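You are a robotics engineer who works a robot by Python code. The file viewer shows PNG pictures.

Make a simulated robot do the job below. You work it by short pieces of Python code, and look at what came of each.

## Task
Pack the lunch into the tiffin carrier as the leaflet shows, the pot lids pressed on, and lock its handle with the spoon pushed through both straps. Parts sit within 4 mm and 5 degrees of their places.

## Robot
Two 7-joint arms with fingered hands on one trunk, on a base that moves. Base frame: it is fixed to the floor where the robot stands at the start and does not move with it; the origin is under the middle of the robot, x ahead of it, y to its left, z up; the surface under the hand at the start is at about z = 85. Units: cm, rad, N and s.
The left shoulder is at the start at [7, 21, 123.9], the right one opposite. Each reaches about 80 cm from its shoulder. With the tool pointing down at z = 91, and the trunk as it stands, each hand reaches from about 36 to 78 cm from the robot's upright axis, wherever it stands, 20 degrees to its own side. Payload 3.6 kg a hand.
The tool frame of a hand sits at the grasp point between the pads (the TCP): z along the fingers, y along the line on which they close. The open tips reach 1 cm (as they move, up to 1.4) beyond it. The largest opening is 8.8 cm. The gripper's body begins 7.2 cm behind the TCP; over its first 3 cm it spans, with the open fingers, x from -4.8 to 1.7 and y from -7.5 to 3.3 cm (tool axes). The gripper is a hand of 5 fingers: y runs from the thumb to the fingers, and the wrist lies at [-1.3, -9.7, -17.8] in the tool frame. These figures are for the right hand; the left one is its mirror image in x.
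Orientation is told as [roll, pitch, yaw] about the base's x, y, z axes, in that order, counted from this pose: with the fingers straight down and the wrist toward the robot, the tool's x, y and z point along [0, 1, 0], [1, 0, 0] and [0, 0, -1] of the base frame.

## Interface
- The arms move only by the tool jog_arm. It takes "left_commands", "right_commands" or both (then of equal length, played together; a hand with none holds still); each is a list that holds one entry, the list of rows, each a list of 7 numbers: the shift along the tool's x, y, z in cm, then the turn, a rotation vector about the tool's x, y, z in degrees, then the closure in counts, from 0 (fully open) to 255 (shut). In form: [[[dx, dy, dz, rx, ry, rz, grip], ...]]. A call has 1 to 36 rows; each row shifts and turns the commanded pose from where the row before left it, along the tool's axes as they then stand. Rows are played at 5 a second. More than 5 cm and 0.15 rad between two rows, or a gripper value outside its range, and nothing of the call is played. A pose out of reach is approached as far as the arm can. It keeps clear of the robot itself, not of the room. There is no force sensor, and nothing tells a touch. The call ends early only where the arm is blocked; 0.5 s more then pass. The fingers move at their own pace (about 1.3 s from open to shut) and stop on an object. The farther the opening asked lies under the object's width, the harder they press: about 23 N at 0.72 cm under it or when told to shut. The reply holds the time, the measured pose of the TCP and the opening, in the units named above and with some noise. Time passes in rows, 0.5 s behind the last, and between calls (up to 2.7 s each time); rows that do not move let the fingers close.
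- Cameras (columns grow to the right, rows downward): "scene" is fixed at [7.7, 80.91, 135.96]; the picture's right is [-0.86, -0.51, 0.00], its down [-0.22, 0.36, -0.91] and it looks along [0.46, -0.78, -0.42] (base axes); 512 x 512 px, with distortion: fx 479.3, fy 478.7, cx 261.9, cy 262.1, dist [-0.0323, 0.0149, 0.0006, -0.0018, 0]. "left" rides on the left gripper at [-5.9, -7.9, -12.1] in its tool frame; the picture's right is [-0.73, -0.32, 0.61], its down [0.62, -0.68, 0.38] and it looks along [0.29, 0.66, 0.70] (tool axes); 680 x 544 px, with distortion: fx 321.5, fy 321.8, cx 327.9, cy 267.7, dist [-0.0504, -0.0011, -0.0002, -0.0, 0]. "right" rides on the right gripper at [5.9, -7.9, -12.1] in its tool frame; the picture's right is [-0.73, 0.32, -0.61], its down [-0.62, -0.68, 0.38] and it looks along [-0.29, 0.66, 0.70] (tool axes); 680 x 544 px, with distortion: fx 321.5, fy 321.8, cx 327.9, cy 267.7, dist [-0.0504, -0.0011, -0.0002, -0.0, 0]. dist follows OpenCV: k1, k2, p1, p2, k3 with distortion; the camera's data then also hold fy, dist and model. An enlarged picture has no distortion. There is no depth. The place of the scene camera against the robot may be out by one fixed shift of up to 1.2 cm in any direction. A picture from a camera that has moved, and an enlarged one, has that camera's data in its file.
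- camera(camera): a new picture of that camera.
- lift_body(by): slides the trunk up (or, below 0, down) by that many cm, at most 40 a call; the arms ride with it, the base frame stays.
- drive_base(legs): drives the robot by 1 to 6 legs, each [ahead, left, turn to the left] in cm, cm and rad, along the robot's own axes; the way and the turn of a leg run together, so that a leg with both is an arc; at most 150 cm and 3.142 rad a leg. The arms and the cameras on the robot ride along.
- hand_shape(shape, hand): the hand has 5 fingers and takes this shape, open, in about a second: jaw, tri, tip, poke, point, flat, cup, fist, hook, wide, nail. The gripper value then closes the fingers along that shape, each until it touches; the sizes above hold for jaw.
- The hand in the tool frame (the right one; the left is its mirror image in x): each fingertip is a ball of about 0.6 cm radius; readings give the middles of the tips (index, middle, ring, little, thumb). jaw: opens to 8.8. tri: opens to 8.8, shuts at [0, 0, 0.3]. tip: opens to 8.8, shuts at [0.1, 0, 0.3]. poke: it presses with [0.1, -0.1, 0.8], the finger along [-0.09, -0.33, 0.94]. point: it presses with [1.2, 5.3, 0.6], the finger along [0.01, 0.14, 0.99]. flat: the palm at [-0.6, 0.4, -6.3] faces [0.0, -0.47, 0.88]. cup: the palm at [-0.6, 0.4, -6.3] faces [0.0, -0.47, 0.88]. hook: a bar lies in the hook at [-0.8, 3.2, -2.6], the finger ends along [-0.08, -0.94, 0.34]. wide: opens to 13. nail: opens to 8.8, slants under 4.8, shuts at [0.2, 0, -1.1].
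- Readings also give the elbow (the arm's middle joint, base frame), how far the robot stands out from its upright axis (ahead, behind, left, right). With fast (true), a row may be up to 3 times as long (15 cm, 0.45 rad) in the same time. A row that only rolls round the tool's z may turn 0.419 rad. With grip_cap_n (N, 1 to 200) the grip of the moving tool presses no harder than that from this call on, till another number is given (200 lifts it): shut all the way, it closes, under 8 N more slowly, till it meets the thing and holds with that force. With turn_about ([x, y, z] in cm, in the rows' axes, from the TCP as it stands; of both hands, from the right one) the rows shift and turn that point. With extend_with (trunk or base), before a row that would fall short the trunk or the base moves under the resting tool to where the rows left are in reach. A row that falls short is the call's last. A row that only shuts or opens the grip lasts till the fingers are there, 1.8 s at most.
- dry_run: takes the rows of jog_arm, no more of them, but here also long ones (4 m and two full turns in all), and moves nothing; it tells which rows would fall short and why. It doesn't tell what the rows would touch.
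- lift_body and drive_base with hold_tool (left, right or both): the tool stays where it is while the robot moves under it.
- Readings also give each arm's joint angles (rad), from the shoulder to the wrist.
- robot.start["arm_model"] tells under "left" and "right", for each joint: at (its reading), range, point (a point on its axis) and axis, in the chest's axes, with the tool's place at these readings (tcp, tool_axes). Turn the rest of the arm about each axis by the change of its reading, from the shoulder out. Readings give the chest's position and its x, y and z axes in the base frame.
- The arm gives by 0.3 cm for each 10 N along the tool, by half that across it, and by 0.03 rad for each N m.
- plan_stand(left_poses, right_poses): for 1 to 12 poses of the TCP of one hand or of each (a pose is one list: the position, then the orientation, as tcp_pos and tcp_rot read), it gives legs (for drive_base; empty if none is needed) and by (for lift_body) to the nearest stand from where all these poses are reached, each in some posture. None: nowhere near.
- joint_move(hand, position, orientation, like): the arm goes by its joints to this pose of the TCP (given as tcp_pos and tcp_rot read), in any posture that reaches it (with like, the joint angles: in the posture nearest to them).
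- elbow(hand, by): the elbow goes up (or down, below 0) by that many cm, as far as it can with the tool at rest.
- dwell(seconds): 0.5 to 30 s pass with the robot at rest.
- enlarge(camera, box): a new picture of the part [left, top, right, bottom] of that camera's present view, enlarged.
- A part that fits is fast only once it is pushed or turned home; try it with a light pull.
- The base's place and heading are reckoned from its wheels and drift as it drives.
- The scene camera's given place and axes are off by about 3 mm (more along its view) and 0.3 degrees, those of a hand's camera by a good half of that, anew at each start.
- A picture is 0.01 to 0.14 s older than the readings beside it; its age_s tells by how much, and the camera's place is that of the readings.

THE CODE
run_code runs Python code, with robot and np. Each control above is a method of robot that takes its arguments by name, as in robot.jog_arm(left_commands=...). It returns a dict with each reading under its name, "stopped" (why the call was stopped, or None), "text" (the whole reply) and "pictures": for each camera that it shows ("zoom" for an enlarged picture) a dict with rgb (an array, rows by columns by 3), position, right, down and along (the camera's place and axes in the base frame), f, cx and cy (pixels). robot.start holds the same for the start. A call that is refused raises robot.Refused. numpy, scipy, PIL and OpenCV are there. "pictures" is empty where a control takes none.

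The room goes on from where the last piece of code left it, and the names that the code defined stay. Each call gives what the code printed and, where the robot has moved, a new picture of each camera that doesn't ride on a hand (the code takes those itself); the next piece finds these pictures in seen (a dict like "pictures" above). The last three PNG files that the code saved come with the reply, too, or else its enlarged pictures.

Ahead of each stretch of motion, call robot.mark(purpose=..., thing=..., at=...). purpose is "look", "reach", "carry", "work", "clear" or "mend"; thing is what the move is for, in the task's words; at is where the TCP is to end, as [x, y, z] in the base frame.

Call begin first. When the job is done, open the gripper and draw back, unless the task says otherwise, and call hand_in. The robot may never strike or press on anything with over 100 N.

Request:
begin()

```text
The code runs in /workdir/runs/start0.
clock: 0.0
left_tcp_pos: [56.15, -9.46, 121.19]
left_tcp_rot: [0.002, 0.001, 0.001]
left_grip_width: 8.76
left_shape: jaw
left_fingertips: [[-0.49, 4.91, 0.13], [0.86, 5.07, 0.31], [2.26, 4.99, 0.06], [3.62, 4.78, -1.57], [-0.08, -5.01, 0.14]]
left_joint angles: [2.019, 0.024, -1.679, 1.307, 1.407, -1.412, 1.307]
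left_elbow: [34.79, 18.93, 137.18]
right_tcp_pos: [37.25, -44.86, 116.67]
right_tcp_rot: [0.002, 0.003, 0.001]
right_grip_width: 8.77
right_shape: jaw
right_fingertips: [[0.54, 4.9, 0.2], [-0.96, 5.02, 0.35], [-2.25, 5.0, 0.02], [-3.59, 4.84, -1.63], [0.08, -5.0, 0.07]]
right_joint angles: [-1.096, 1.288, 1.58, 2.14, 1.527, -1.414, 0.288]
right_elbow: [1.69, -51.39, 121.14]
trunk travel left (down, up): [-77.5, 16.5]
robot x, y, heading: [0.21, -0.28, -0.002]
stands out: [62.5, 26.7, 26.7, 57.3]
chest position: [0.15, -0.14, 123.92]
chest axes: [[1.0, 0.0, -0.0021], [0.0, 1.0, 0.0019], [0.0021, -0.0019, 1.0]]
at 0 s; pictures: scene
```

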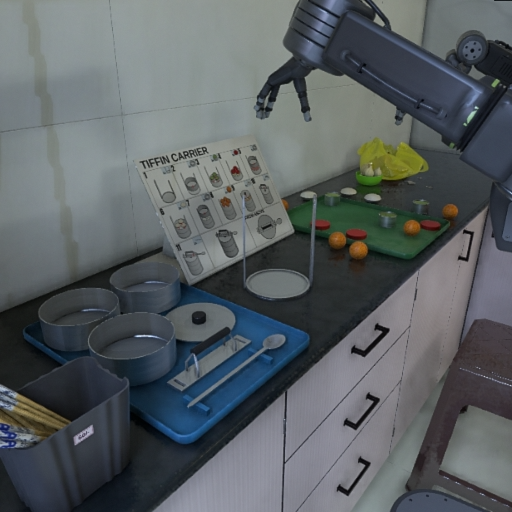

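```python
from PIL import Image
import json
def save(p,name): Image.fromarray(p['rgb']).save(name)
print(robot.start.keys())
print(robot.start['arm_model'])
r=robot.enlarge(camera='scene',box=[130,130,300,300]); print(r['text']); save(r['pictures']['zoom'],'a.png'); Z0=r['pictures']['zoom']
r=robot.camera(camera='left'); L0=r['pictures']['left']; save(L0,'b.png'); print(r['text'])
r=robot.camera(camera='right'); R0=r['pictures']['right']; save(R0,'c.png')
print({k:v for k,v in L0.items() if k!='rgb'})
print({k:v for k,v in Z0.items() if k!='rgb'})
```

```text
dict_keys(['stopped', 'text', 'clock', 'left_tcp_pos', 'left_tcp_rot', 'left_grip_width', 'left_shape', 'left_fingertips', 'left_joint angles', 'left_elbow', 'right_tcp_pos', 'right_tcp_rot', 'right_grip_width', 'right_shape', 'right_fingertips', 'right_joint angles', 'right_elbow', 'trunk travel left (down, up)', 'robot x, y, heading', 'stands out', 'chest position', 'chest axes', 'pictures', 'arm_model'])
{'left': {'at': [2.019, 0.02496, -1.67918, 1.30725, 1.40674, -1.41127, 1.30708], 'range': [[-1.15192, 2.96706], [-0.40143, 2.56563], [-2.56563, 2.56563], [0.03491, 2.51327], [-2.86234, 2.86234], [-1.41372, 1.41372], [-3.00197, 3.00197]], 'point': [[6.73, 14.48, 0.0], [6.73, 21.27, -0.01], [15.02, 21.51, 3.99], [34.55, 19.17, 13.09], [39.83, 11.12, 14.67], [45.81, -7.75, 15.3], [49.13, -7.77, 10.92]], 'axis': [[0.0, -1.0, 0.0019], [-0.4353, 0.0017, 0.9003], [-0.9, -0.0259, -0.4351], [0.4303, 0.1065, -0.8964], [-0.3016, 0.9529, -0.0316], [-0.7691, -0.2628, -0.5827], [-0.6043, 0.0019, 0.7968]], 'slides': [False, False, False, False, False, False, False], 'tcp': [55.55, -9.06, -2.45], 'tool_axes': [[-0.0005, 1.0, -0.0028], [1.0, 0.0005, 0.0031], [0.0031, -0.0028, -1.0]]}, 'right': {'at': [-1.09554, 1.2877, 1.5797, 2.13977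, 1.52681, -1.41354, 0.28885], 'range': [[-1.15192, 2.96706], [-0.40143, 2.56563], [-2.56563, 2.56563], [0.03491, 2.51327], [-2.86234, 2.86234], [-1.41372, 1.41372], [-3.00197, 3.00197]], 'point': [[6.73, -14.0, 0.06], [6.73, -20.79, 0.07], [4.45, -29.63, -1.09], [1.59, -51.06, -2.5], [10.22, -51.22, 2.06], [27.03, -45.62, 10.91], [30.36, -45.63, 6.52]], 'axis': [[0.0, -1.0, 0.0019], [-0.4595, 0.0017, 0.8882], [-0.2482, -0.9604, -0.1265], [-0.467, 0.0042, 0.8843], [0.8487, 0.2828, 0.4469], [0.2275, -0.958, 0.1744], [0.6044, -0.0015, -0.7967]], 'slides': [False, False, False, False, False, False, False], 'tcp': [36.78, -44.39, -6.85], 'tool_axes': [[-0.0006, 1.0, -0.0024], [1.0, 0.0006, 0.0033], [0.0033, -0.0024, -1.0]]}}
3.00 times; it has an f, cx and cy of its own
taken
{'position': array([ 48.15, -15.38, 133.31]), 'right': array([-0.3238, -0.7254, -0.6073]), 'down': array([-0.6823,  0.6238, -0.3812]), 'along': array([ 0.6553,  0.291 , -0.697 ]), 'f': 321.5, 'cx': 327.9, 'cy': 267.7, 'fy': 321.8, 'dist': array([-0.0504, -0.0011, -0.0002, -0.    ,  0.    ]), 'model': 'radial', 'age_s': 0.11}
{'position': array([  7.7 ,  80.91, 135.96]), 'right': array([-0.8604, -0.5096,  0.    ]), 'down': array([-0.2154,  0.3638, -0.9062]), 'along': array([ 0.4618, -0.7798, -0.4228]), 'f': 1436.6, 'cx': 396.9, 'cy': 398.0, 'age_s': 0.113}
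at 0 s; pictures: a.png, b.png, c.png
```

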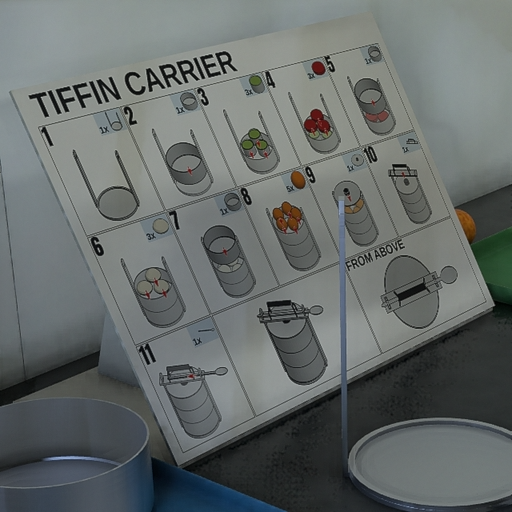

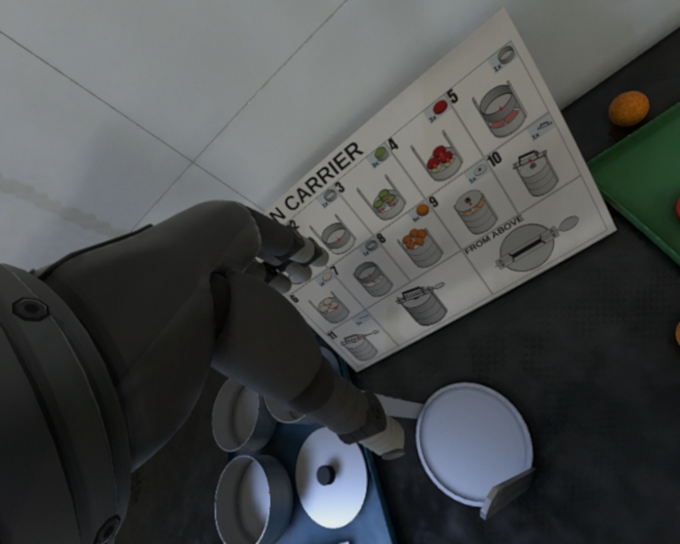

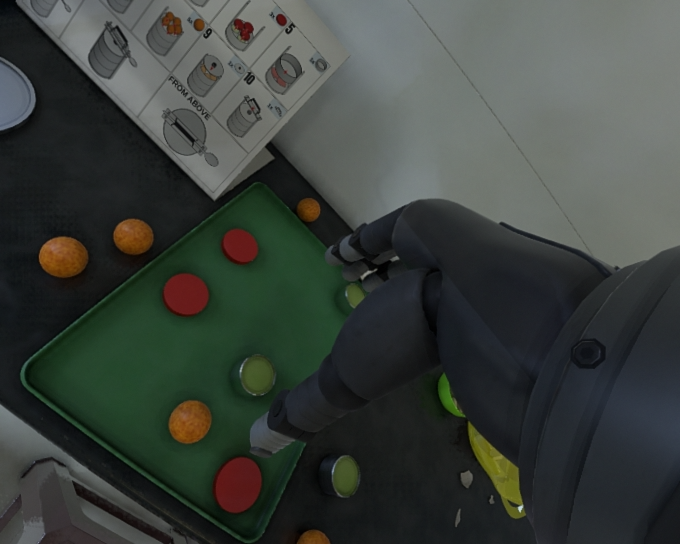

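```python
def zoom(cam,box,name=None):
    r=robot.enlarge(camera=cam,box=box); p=r['pictures']['zoom']
    if name: save(p,name)
    return p
z=zoom('left',[300,120,480,300],'a.png'); print(z['rgb'].shape)
z=zoom('left',[420,20,620,220],'b.png')
z=zoom('left',[300,220,480,400],'c.png')
```

```text
(545, 680, 3)
at 0 s; pictures: a.png, b.png, c.png
```

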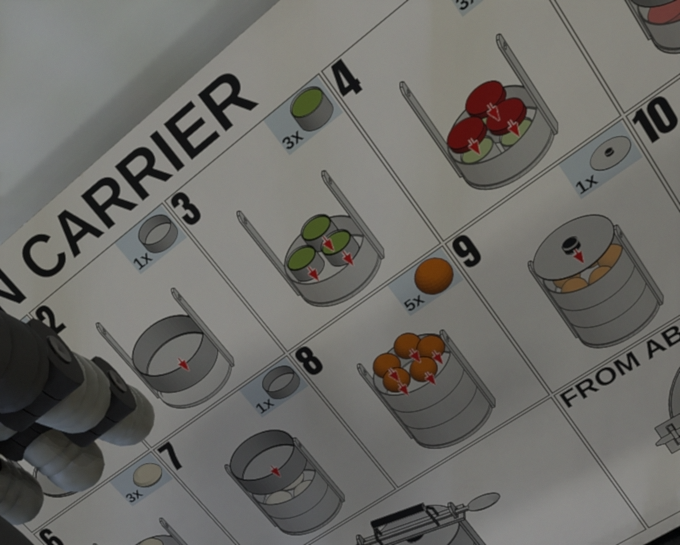

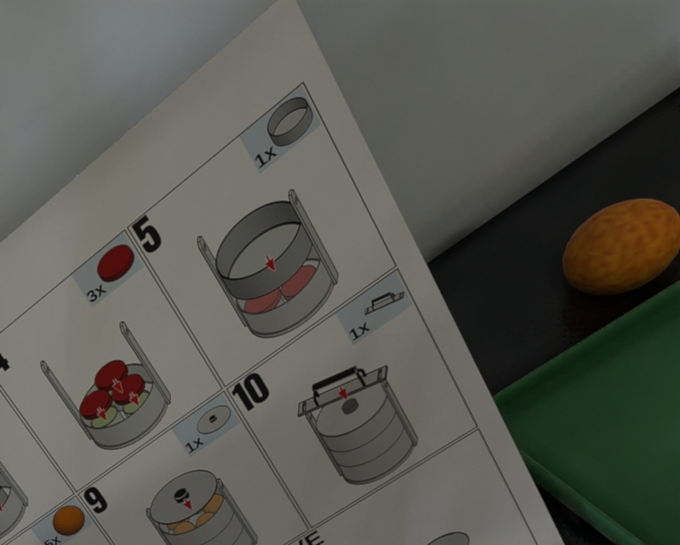

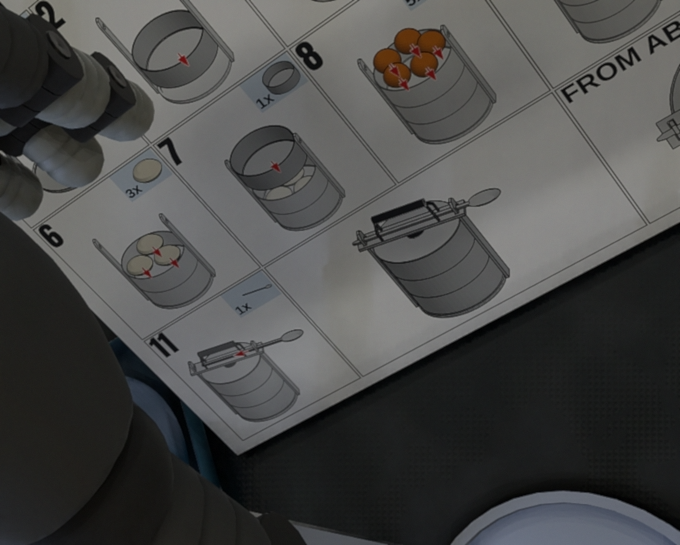

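```python
z=zoom('left',[475,200,595,290],'a.png')
z=zoom('left',[370,255,480,345],'b.png')
z=zoom('scene',[150,290,310,450],'c.png')
```

```text
at 0 s; pictures: a.png, b.png, c.png
```

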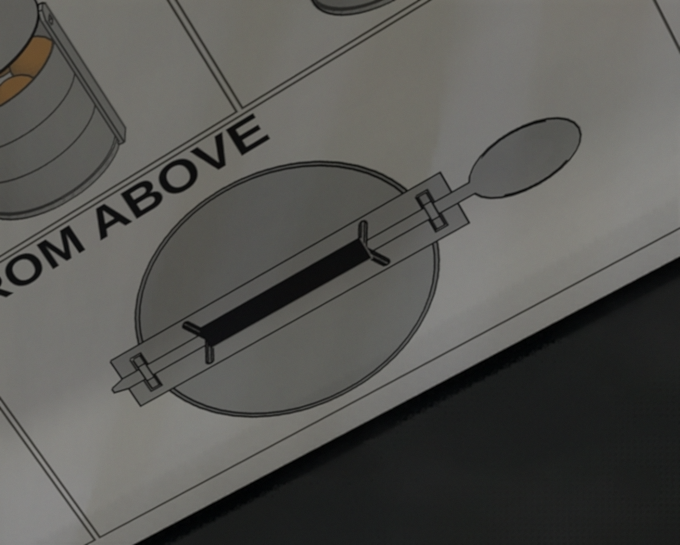

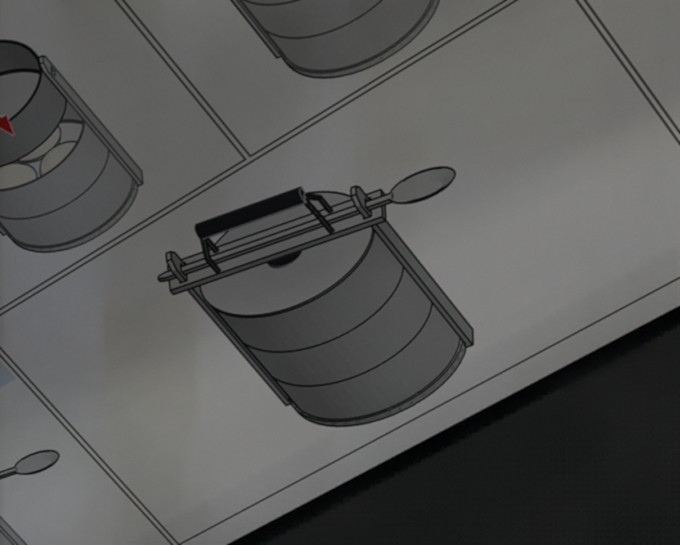

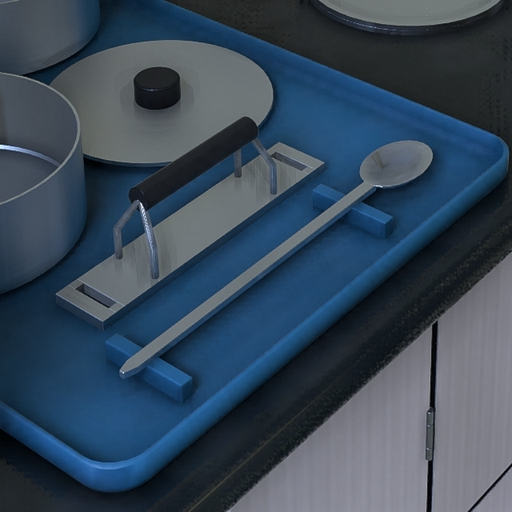

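```python
z=zoom('scene',[270,140,470,340],'a.png')
z=zoom('scene',[20,235,200,415],'b.png')
z=zoom('scene',[220,180,350,310],'c.png')
```

```text
at 0 s; pictures: a.png, b.png, c.png
```

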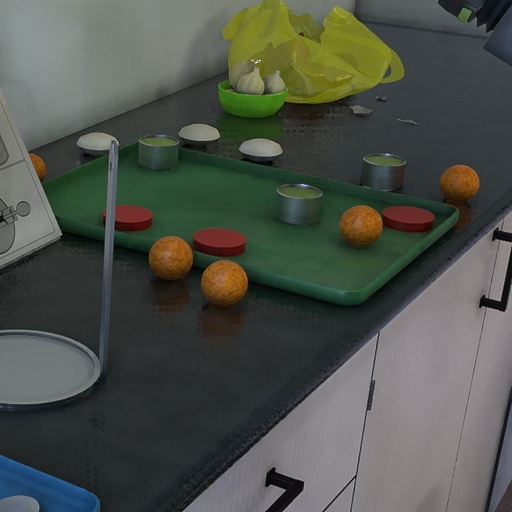

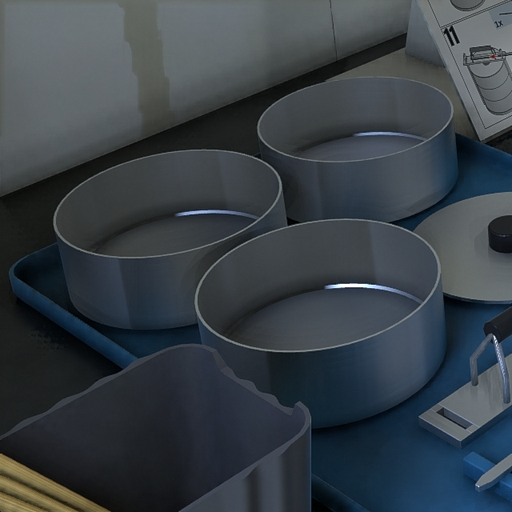

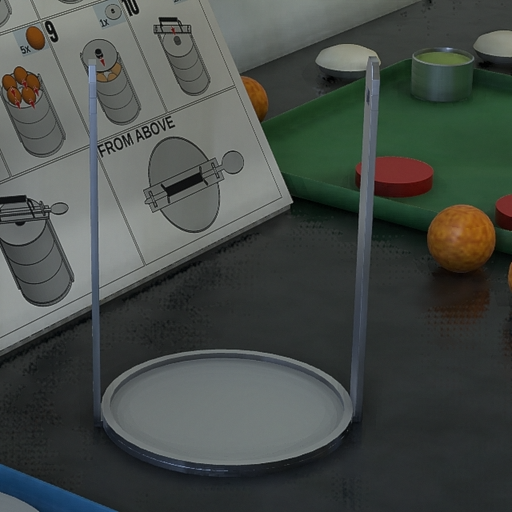

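```python
import cv2
from scipy.spatial.transform import Rotation as Rot
from scipy.optimize import least_squares
np.set_printoptions(precision=2,suppress=True,linewidth=160)
def camM(p):
    R=np.array([p['right'],p['down'],p['along']],float)
    U,S,Vt=np.linalg.svd(R); return U@Vt
def KD(p):
    K=np.array([[p['f'],0,p['cx']],[0,p.get('fy',p['f']),p['cy']],[0,0,1.]])
    D=np.array(p['dist'],float) if 'dist' in p and p['dist'] is not None else np.zeros(5)
    return K,D
def proj(p,X):
    X=np.asarray(X,float); sh=X.shape
    Xc=(X.reshape(-1,3)-p['position'])@camM(p).T
    K,D=KD(p)
    x=Xc[:,0]/Xc[:,2]; y=Xc[:,1]/Xc[:,2]; r2=x*x+y*y
    k=1+D[0]*r2+D[1]*r2*r2+D[4]*r2**3
    xd=x*k+2*D[2]*x*y+D[3]*(r2+2*x*x); yd=y*k+D[2]*(r2+2*y*y)+2*D[3]*x*y
    uv=np.stack([K[0,0]*xd+K[0,2],K[1,1]*yd+K[1,2]],1)
    uv[(Xc[:,2]<=0)|(r2>4)]=-1e4
    return uv.reshape(sh[:-1]+(2,))
def ray(p,uv):
    K,D=KD(p); uv=np.asarray(uv,float); sh=uv.shape
    n=cv2.undistortPoints(uv.reshape(-1,1,2),K,D).reshape(-1,2)
    d=np.c_[n,np.ones(len(n))]@camM(p); d/=np.linalg.norm(d,axis=1)[:,None]
    return d.reshape(sh[:-1]+(3,))
def onz(p,uv,z):
    d=ray(p,uv); t=(z-p['position'][2])/d[...,2]
    return p['position']+d*t[...,None]
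def tri(obs):
    A=np.zeros((3,3)); b=np.zeros(3)
    for p,uv in obs:
        d=ray(p,uv); M=np.eye(3)-np.outer(d,d); A+=M; b+=M@p['position']
    X=np.linalg.solve(A,b)
    res=[np.linalg.norm(np.cross(X-p['position'],ray(p,uv))) for p,uv in obs]
    return X,np.array(res)
def ortho(p,z,x0,x1,y0,y1,s=10,grid=5,gain=1.0):
    # up = +x, left = +y
    xs=x1-(np.arange(int((x1-x0)*s))+.5)/s; ys=y1-(np.arange(int((y1-y0)*s))+.5)/s
    X,Y=np.meshgrid(xs,ys,indexing='ij')
    uv=proj(p,np.stack([X,Y,np.full_like(X,z)],-1)).astype(np.float32)
    im=cv2.remap(np.ascontiguousarray(p['rgb']),uv[...,0],uv[...,1],cv2.INTER_CUBIC)
    im=np.clip(im*gain,0,255).astype(np.uint8)
    if grid:
        ov=im.copy()
        for x in np.arange(np.ceil(x0/grid)*grid,x1,grid):
            r=int((x1-x)*s); cv2.line(ov,(0,r),(im.shape[1],r),(255,255,0),1); cv2.putText(im,'%g'%x,(2,r-2),0,0.4,(255,255,0),1)
        for y in np.arange(np.ceil(y0/grid)*grid,y1,grid):
            c=int((y1-y)*s); cv2.line(ov,(c,0),(c,im.shape[0]),(255,255,0),1); cv2.putText(im,'%g'%y,(c+2,12),0,0.4,(255,255,0),1)
        im=cv2.addWeighted(im,0.75,ov,0.25,0)
    return im
def sv(im,name): Image.fromarray(im).save(name)
S0=robot.start['pictures']['scene']
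print({k:v for k,v in S0.items() if k!='rgb'})
sv(ortho(S0,85,20,100,-70,60,8,gain=1.4),'a.png')
sv(ortho(L0,85,20,100,-70,60,8,gain=1.6),'b.png')
sv(ortho(R0,85,20,100,-70,60,8,gain=1.6),'c.png')
```

```text
{'position': array([  7.7 ,  80.91, 135.96]), 'right': array([-0.86, -0.51,  0.  ]), 'down': array([-0.22,  0.36, -0.91]), 'along': array([ 0.46, -0.78, -0.42]), 'f': 479.3, 'cx': 261.9, 'cy': 262.1, 'fy': 478.7, 'dist': array([-0.03,  0.01,  0.  , -0.  ,  0.  ]), 'model': 'radial', 'age_s': 0.113}
at 0 s; pictures: a.png, b.png, c.png
```

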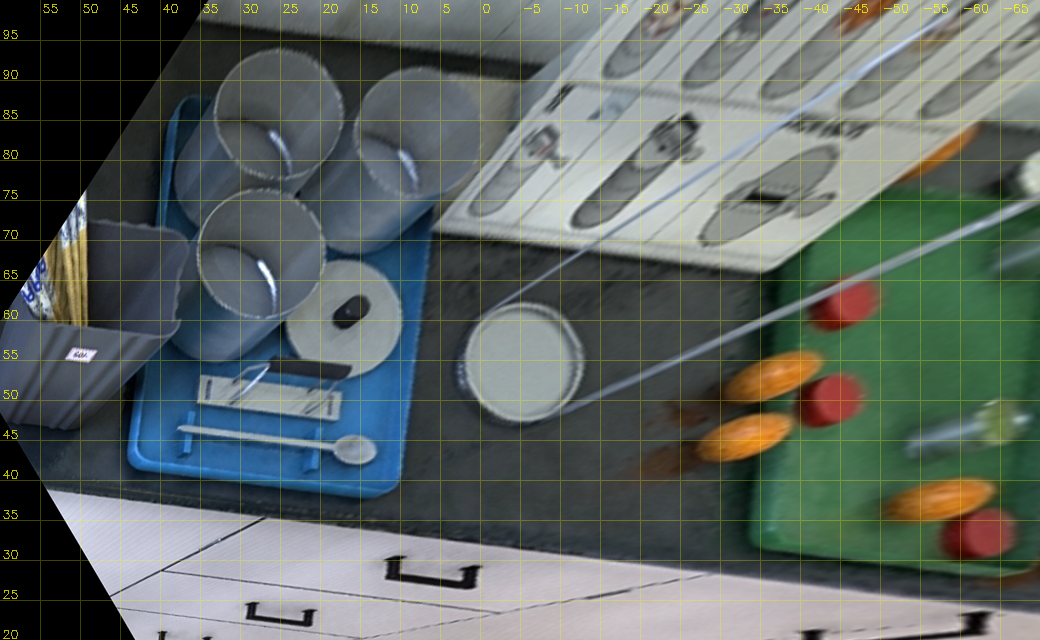

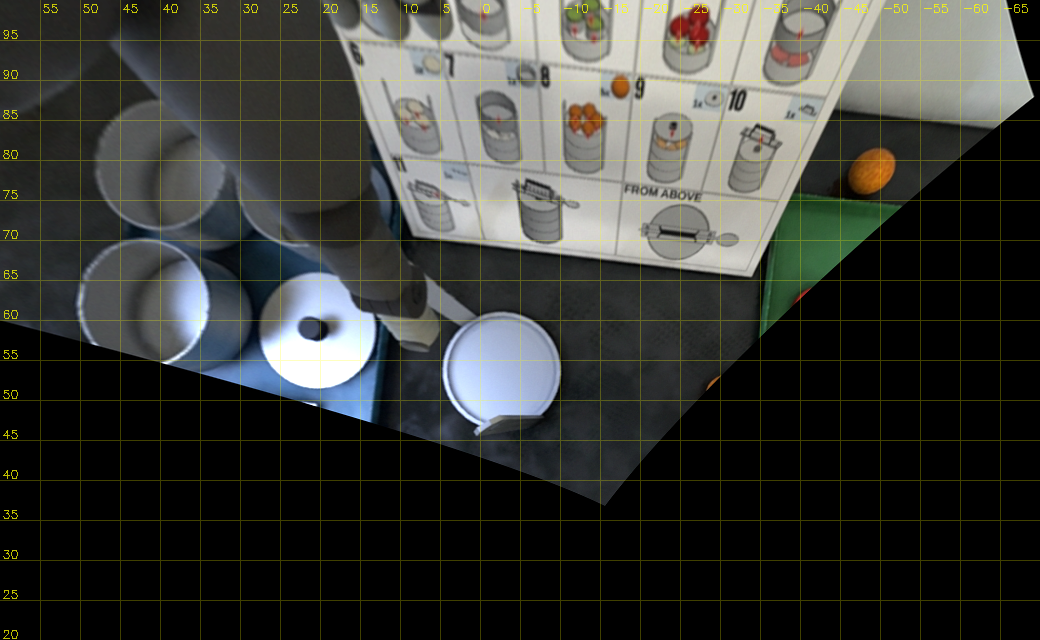

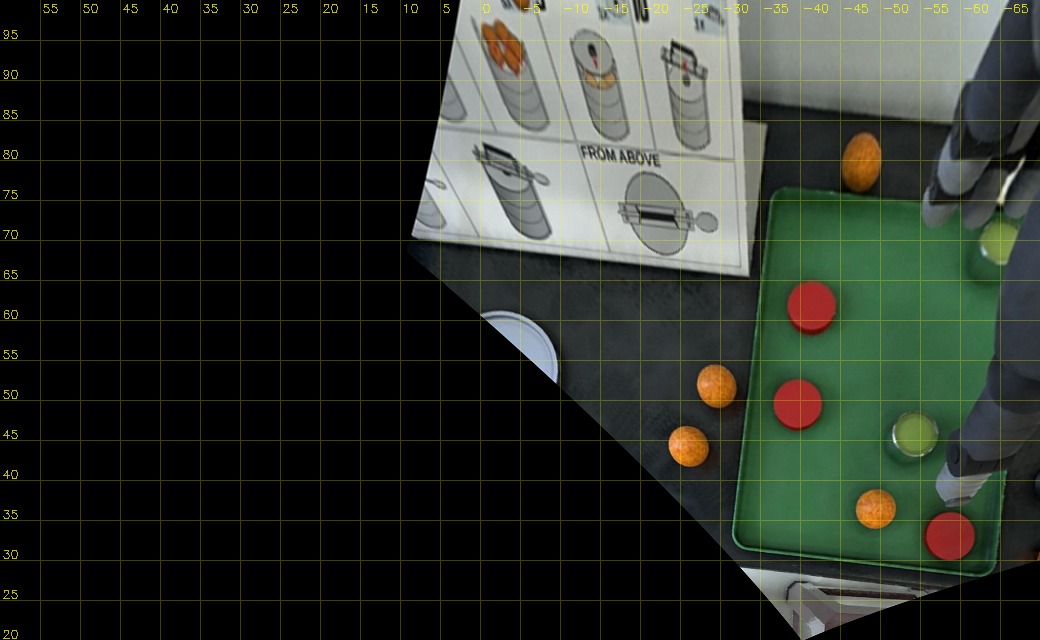

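```python
ZL1=zoom('left',[375,370,555,530],'a.png')
ZL2=zoom('left',[205,370,405,544],'b.png')
ZS1=zoom('scene',[238,185,323,270],'c.png')
```

```text
at 0 s; pictures: a.png, b.png, c.png
```

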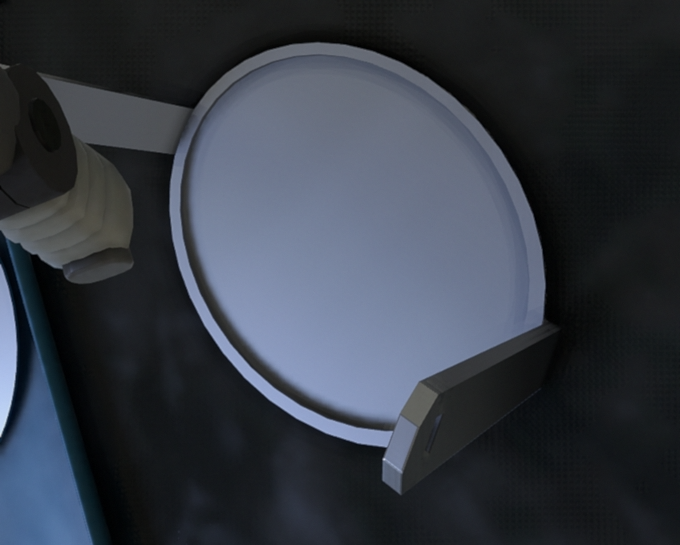

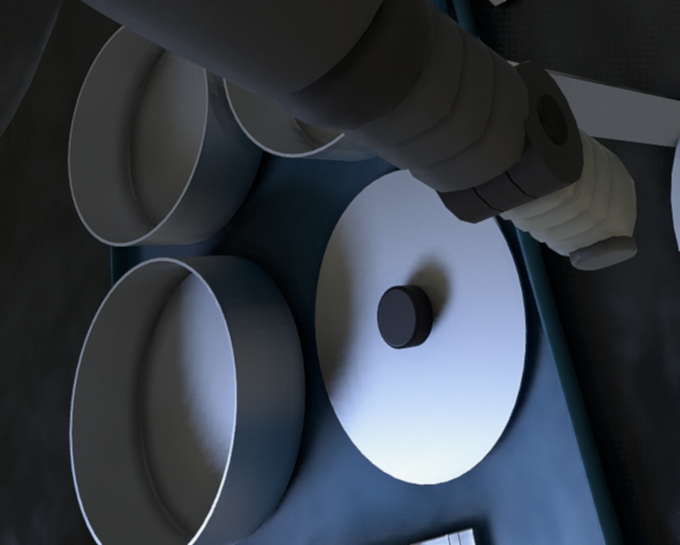

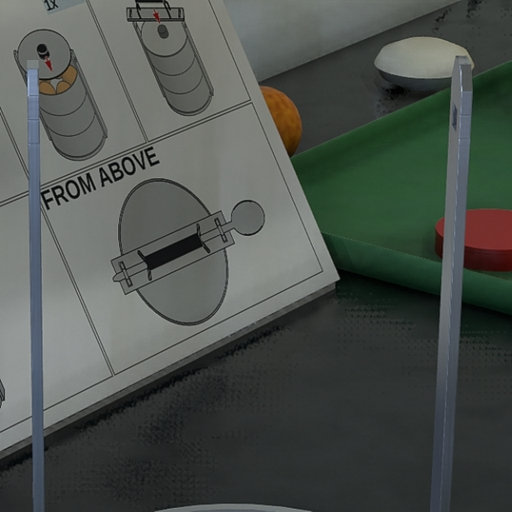

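```python
ZH=zoom('scene',[240,0,390,150],'a.png')
ZST=zoom('scene',[312,300,512,512],'b.png')
ZR1=zoom('right',[0,400,180,544],'c.png')
```

```text
at 0 s; pictures: a.png, b.png, c.png
```

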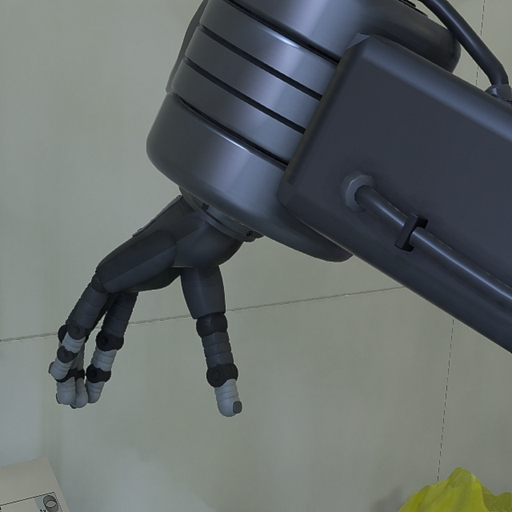

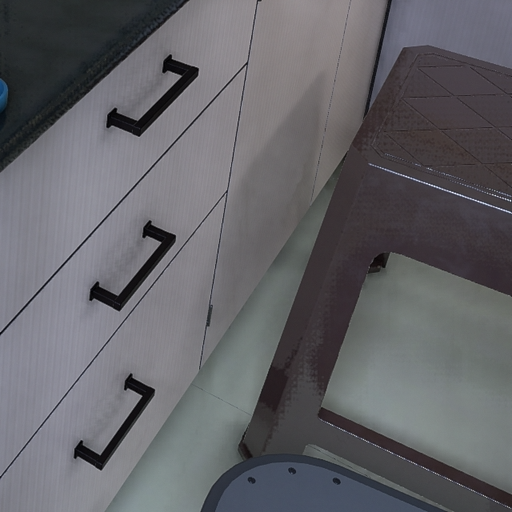

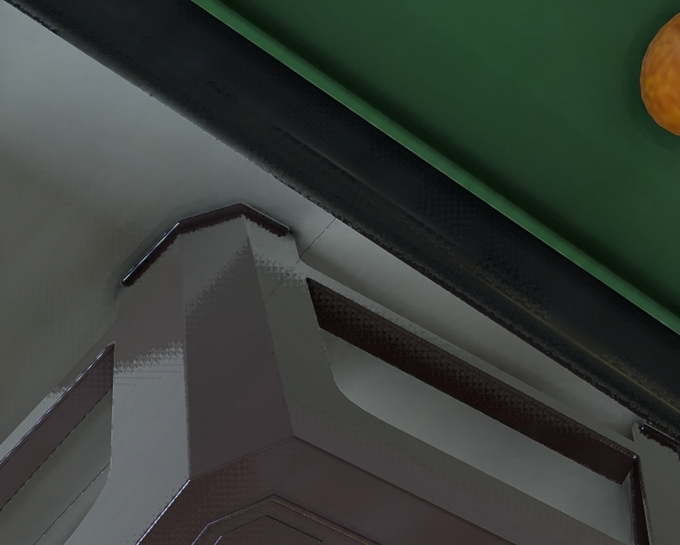

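```python
print('stool foot',onz(ZST,[240,452],0),onz(ZR1,[[122,283],[180,222],[243,204],[290,230],[640,424]],0))
print('floor/cabinet line',onz(ZST,[[108,508],[200,370],[315,197]],0))
print(tri([(ZST,[352,148]),(ZR1,[292,436])]),tri([(ZST,[368,165]),(ZR1,[190,480])]))
print('base',[onz(ZST,[[202,505],[235,466],[280,455],[330,462],[440,508]],z) for z in (20,30)])
B0=np.array([[0,1,0],[1,0,0],[0,0,-1.]]).T
def Rof(rpy): return Rot.from_euler('xyz',rpy).as_matrix()@B0
st=robot.start
Rl=Rof(st['left_tcp_rot']); pl=np.array(st['left_tcp_pos'])
im=cv2.resize(ZH['rgb'],None,fx=2,fy=2,interpolation=cv2.INTER_CUBIC); im=np.clip(im*1.5,0,255).astype(np.uint8)
def dot(im,p,X,c=(255,0,0),s=1,r=3,t=None):
    for x in np.atleast_2d(X):
        u=(proj(p,x)+.5)*s-.5
        cv2.circle(im,(int(round(u[0])),int(round(u[1]))),r,c,-1)
        if t: cv2.putText(im,t,(int(u[0])+4,int(u[1])),0,0.45,c,1)
for f in st['left_fingertips']: dot(im,ZH,pl+Rl@f,s=2)
dot(im,ZH,pl+Rl@[1.3,-9.7,-17.8],(0,255,0),2,t='wrist')
dot(im,ZH,pl+Rl@[-5.9,-7.9,-12.1],(0,255,255),2,t='cam')
for y in range(-20,11,5):
    for z in range(-25,1,5): dot(im,ZH,pl+Rl@[1.3,y,z],(255,255,0),2,2,t='%d,%d'%(y,z))
sv(im,'a.png')
```

```text
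stool foot [ 23.25 -40.13   0.  ] [[ 16.26 -37.07   0.  ]
 [ 20.93 -37.35   0.  ]
 [ 23.55 -40.36   0.  ]
 [ 23.25 -44.9    0.  ]
 [ 20.69 -82.73   0.  ]]
floor/cabinet line [[  35.97  -22.47    0.  ]
 [  32.43  -51.58    0.  ]
 [  26.34 -101.92    0.  ]]
(array([ 18.05, -49.48,  47.98]), array([0.22, 0.22])) (array([ 15.55, -46.55,  48.25]), array([0.11, 0.11]))
base [array([[ 22.76, -13.07,  20.  ],
       [ 20.94, -20.09,  20.  ],
       [ 16.75, -24.33,  20.  ],
       [ 11.43, -26.36,  20.  ],
       [ -0.57, -26.45,  20.  ]]), array([[ 21.46,  -4.97,  30.  ],
       [ 19.8 , -11.38,  30.  ],
       [ 15.97, -15.26,  30.  ],
       [ 11.11, -17.11,  30.  ],
       [  0.14, -17.19,  30.  ]])]
at 0 s; pictures: a.png
```

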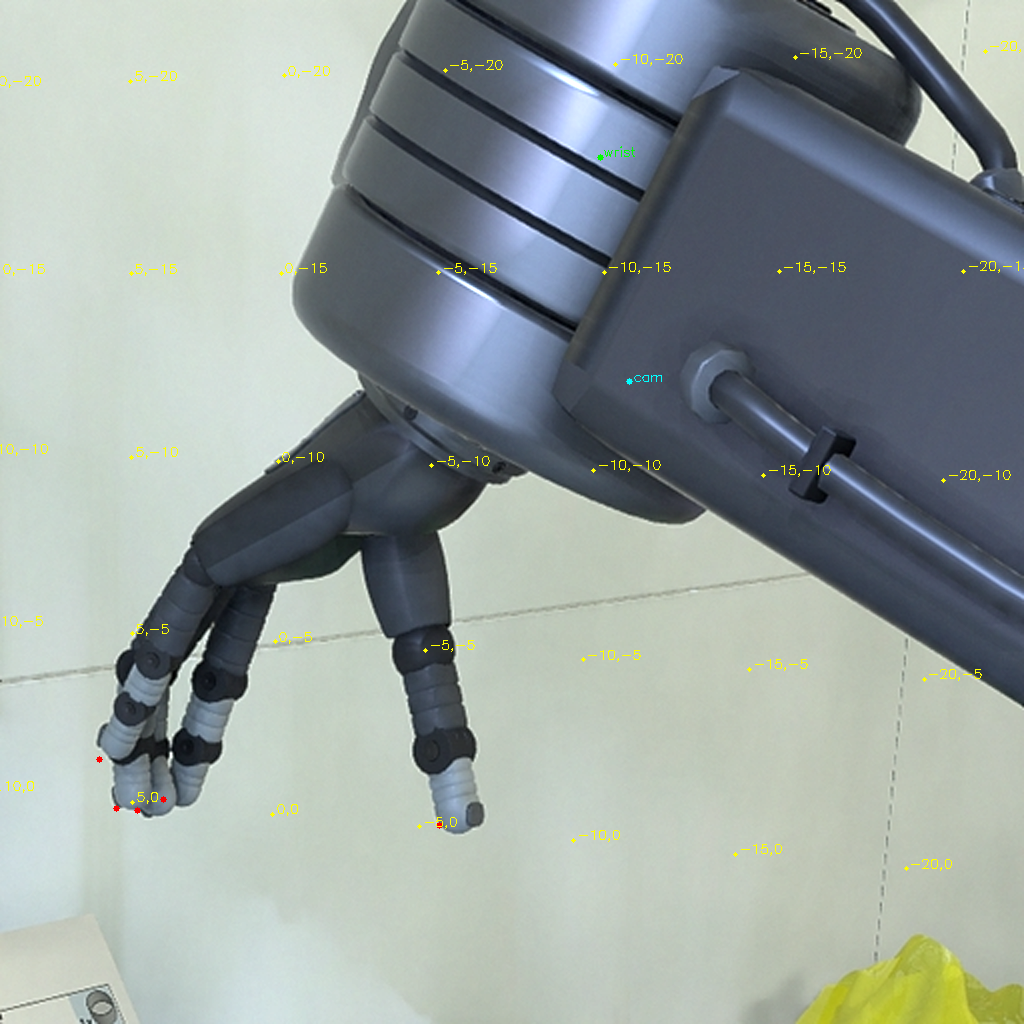

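```python
print(st['left_fingertips'])
# leaflet plane
c_br,_=tri([(L0,[617,229]),(R0,[216,199])]); print(c_br,_)
c_tr,_=tri([(L0,[504,8]),(R0,[349,58])]); print(c_tr,_)
c_bl=onz(L0,[357,371],c_br[2]); print(c_bl)
ex=(c_br-c_bl); W=np.linalg.norm(ex); ex/=W; ey=c_tr-c_br; ey-=ex*(ey@ex); H=np.linalg.norm(ey); ey/=H; print(W,H,ex,ey)
def rect(p,o,ex,ey,u0,u1,v0,v1,s):
    us=u0+(np.arange(int((u1-u0)*s))+.5)/s; vs=v1-(np.arange(int((v1-v0)*s))+.5)/s
    V,U=np.meshgrid(vs,us,indexing='ij')
    X=o+U[...,None]*ex+V[...,None]*ey
    uv=proj(p,X).astype(np.float32)
    return cv2.remap(np.ascontiguousarray(p['rgb']),uv[...,0],uv[...,1],cv2.INTER_CUBIC),X
ZLa=zoom('left',[330,120,450,216]); ZLb=zoom('left',[390,100,510,196]); ZLc=zoom('left',[290,250,390,330]); ZLd=zoom('left',[370,195,480,283])
ims=[]
for p,(u,v) in [(ZLa,(0.4,0.55)),(ZLb,(0.59,0.55)),(ZLc,(0.02,0.27)),(ZLd,(0.4,0.27))]:
    im,_=rect(p,c_bl,ex,ey,u*W,u*W+9,v*H+0.5,v*H+9.5,55); ims.append(np.clip(im*1.9,0,255).astype(np.uint8))
sv(np.vstack([np.hstack(ims[:2]),np.hstack(ims[2:])]),'a.png')
im,_=rect(Z0,c_bl,ex,ey,-1,W+1,-1,H+1,22); sv(np.clip(im*1.6,0,255).astype(np.uint8),'b.png')
```

```text
[[-0.49, 4.91, 0.13], [0.86, 5.07, 0.31], [2.26, 4.99, 0.06], [3.62, 4.78, -1.57], [-0.08, -5.01, 0.14]]
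[ 65.14 -33.76  85.86] [0.08 0.08]
[ 80.29 -35.6  110.99] [0.16 0.16]
[70.13  7.73 85.86]
41.793185024177596 29.401355597302683 [-0.12 -0.99  0.  ] [ 0.52 -0.06  0.85]
at 0 s; pictures: a.png, b.png
```

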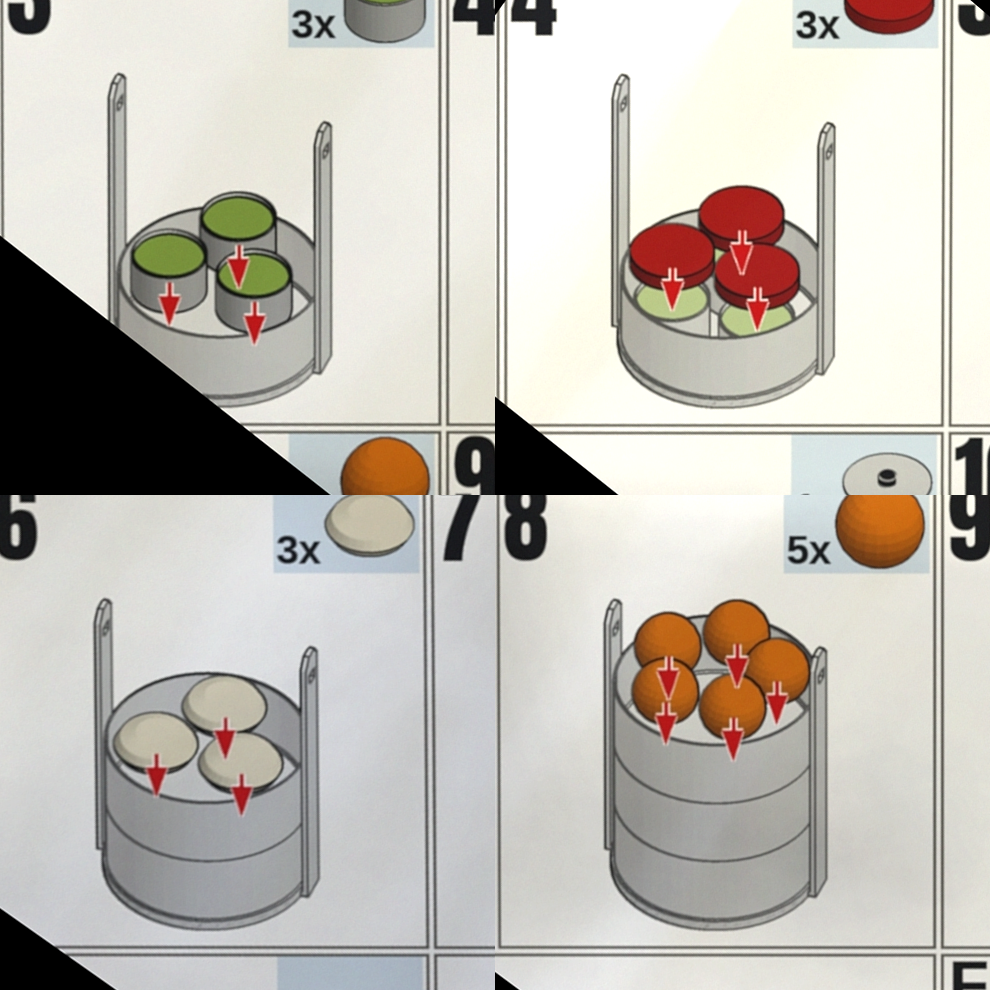

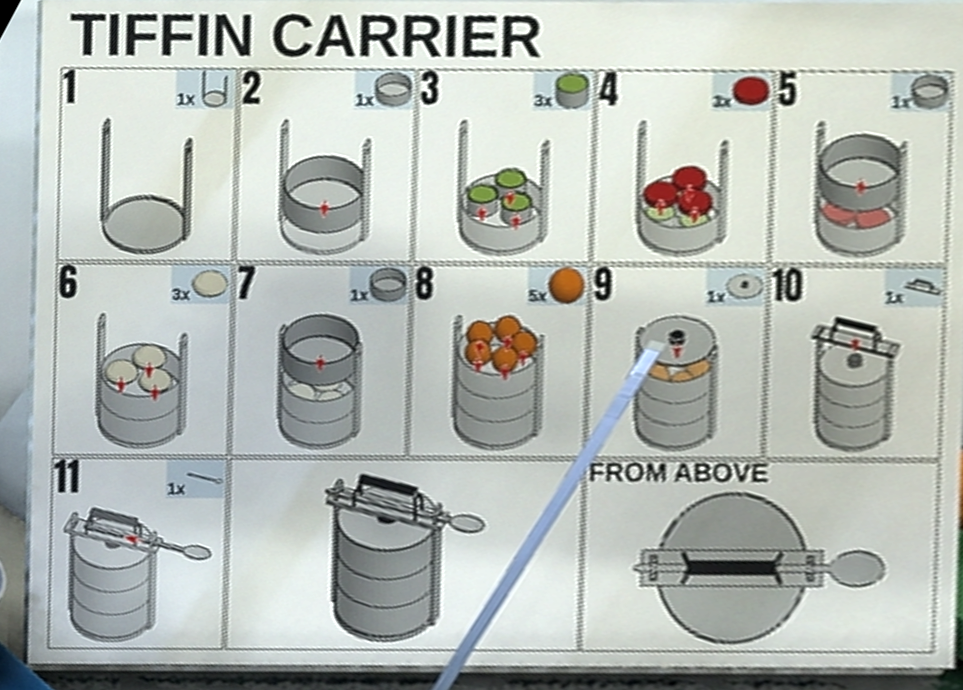

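```python
from scipy.ndimage import map_coordinates, gaussian_filter
def gray(p,sig=0.8):
    k=('_g',sig)
    if k not in p: p[k]=gaussian_filter(p['rgb'].astype(float),(sig,sig,0))
    return p[k]
def circ(c,r,th,n=(0,0,1)):
    n=np.array(n,float); n/=np.linalg.norm(n); a=np.cross([0,1,0],n); a/=np.linalg.norm(a); b=np.cross(n,a)
    th=np.radians(th); return np.array(c)+r*(np.cos(th)[:,None]*a+np.sin(th)[:,None]*b)
def show(p,curves=(),pts=(),s=1.5,gain=1.5,box=None):
    im=p['rgb']; o=np.zeros(2)
    if box is not None:
        box=[int(b) for b in box]; im=im[box[1]:box[3],box[0]:box[2]]; o=np.array(box[:2])
    im=cv2.resize(im,None,fx=s,fy=s,interpolation=cv2.INTER_CUBIC); im=np.ascontiguousarray(np.clip(im*gain,0,255).astype(np.uint8))
    cols=[(255,0,0),(0,255,0),(0,255,255),(255,0,255),(255,255,0),(255,128,0)]
    for i,cv in enumerate(curves):
        for u in (proj(p,np.atleast_2d(cv))-o+.5)*s-.5:
            if abs(u).max()<5000: cv2.circle(im,(int(round(u[0]*4)),int(round(u[1]*4))),4,cols[i%6],-1,cv2.LINE_AA,2)
    for u in pts:
        u=(np.array(u)-o+.5)*s-.5; cv2.circle(im,(int(round(u[0])),int(round(u[1]))),1,(255,255,0),-1)
    return im
TH=np.arange(0,360,6.)
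# dense leaflet matches between scene zoom and left camera
ZLw=zoom('left',[300,0,640,380]); ZRw=zoom('right',[30,0,360,205])
sift=cv2.SIFT_create(4000)
def feats(p,s=22):
    im,X=rect(p,c_bl,ex,ey,0,W,0,H,s); g=cv2.createCLAHE(2,(6,6)).apply(cv2.cvtColor(im,cv2.COLOR_RGB2GRAY))
    k,d=sift.detectAndCompute(g,None); q=np.array([x.pt for x in k])
    Xs=c_bl+((q[:,0]+.5)/s)[:,None]*ex+(H-(q[:,1]+.5)/s)[:,None]*ey
    return q,d,proj(p,Xs)
def match(A,Bb):
    m=cv2.BFMatcher().knnMatch(A[1],Bb[1],k=2); g=[(a.queryIdx,a.trainIdx) for a,b in m if a.distance<0.85*b.distance and np.linalg.norm(A[0][a.queryIdx]-Bb[0][a.trainIdx])<45]
    g=np.array(g); Hh,inl=cv2.findHomography(A[0][g[:,0]],Bb[0][g[:,1]],cv2.RANSAC,1.5); g=g[inl.ravel()>0]
    return A[2][g[:,0]],Bb[2][g[:,1]]
fL,fR,fS=feats(ZLw),feats(ZRw),feats(Z0)
mLR=match(fL,fR); mLS=match(fL,fS); mRS=match(fR,fS); print(len(mLR[0]),len(mLS[0]),len(mRS[0]))
P=np.array([tri([(ZLw,a),(ZRw,b)])[0] for a,b in zip(*mLR)]); res=np.array([tri([(ZLw,a),(ZRw,b)])[1][0] for a,b in zip(*mLR)]); print('LR miss',res.mean()*2)
pc=P.mean(0); nn=np.linalg.svd(P-pc)[2][2]; print(pc,nn,np.abs((P-pc)@nn).mean())
def onplane(p,uv,pc,nn):
    d=ray(p,uv); t=((pc-p['position'])@nn)/(d@nn); return p['position']+d*t[...,None]
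XL=onplane(ZLw,mLS[0],pc,nn); print('scene resid px',(proj(Z0,XL)-mLS[1]).mean(0),(proj(Z0,XL)-mLS[1]).std(0))
XR=onplane(ZRw,mRS[0],pc,nn); print('scene resid px',(proj(Z0,XR)-mRS[1]).mean(0),(proj(Z0,XR)-mRS[1]).std(0))
ZS2=zoom('scene',[238,250,323,310]); ZS3=zoom('scene',[83,300,183,400]); ZS4=zoom('scene',[33,270,128,365]); ZS5=zoom('scene',[100,245,190,335]); ZS6=zoom('scene',[157,285,247,375])
sv(np.hstack([show(ZS2,s=1.5),]),'a.png'); sv(show(ZL1,s=1.5),'b.png'); sv(show(ZS3,s=1.5),'c.png'); print(ZS2['rgb'].shape)
```

```text
318 413 355
LR miss 0.14490295615306162
[ 74.48 -21.84  98.88] [-0.86  0.11  0.5 ] 0.027361409612352987
scene resid px [-5.58  7.3 ] [0.93 1.56]
scene resid px [-5.52  9.34] [0.91 2.16]
(512, 512, 3)
at 0 s; pictures: a.png, b.png, c.png
```

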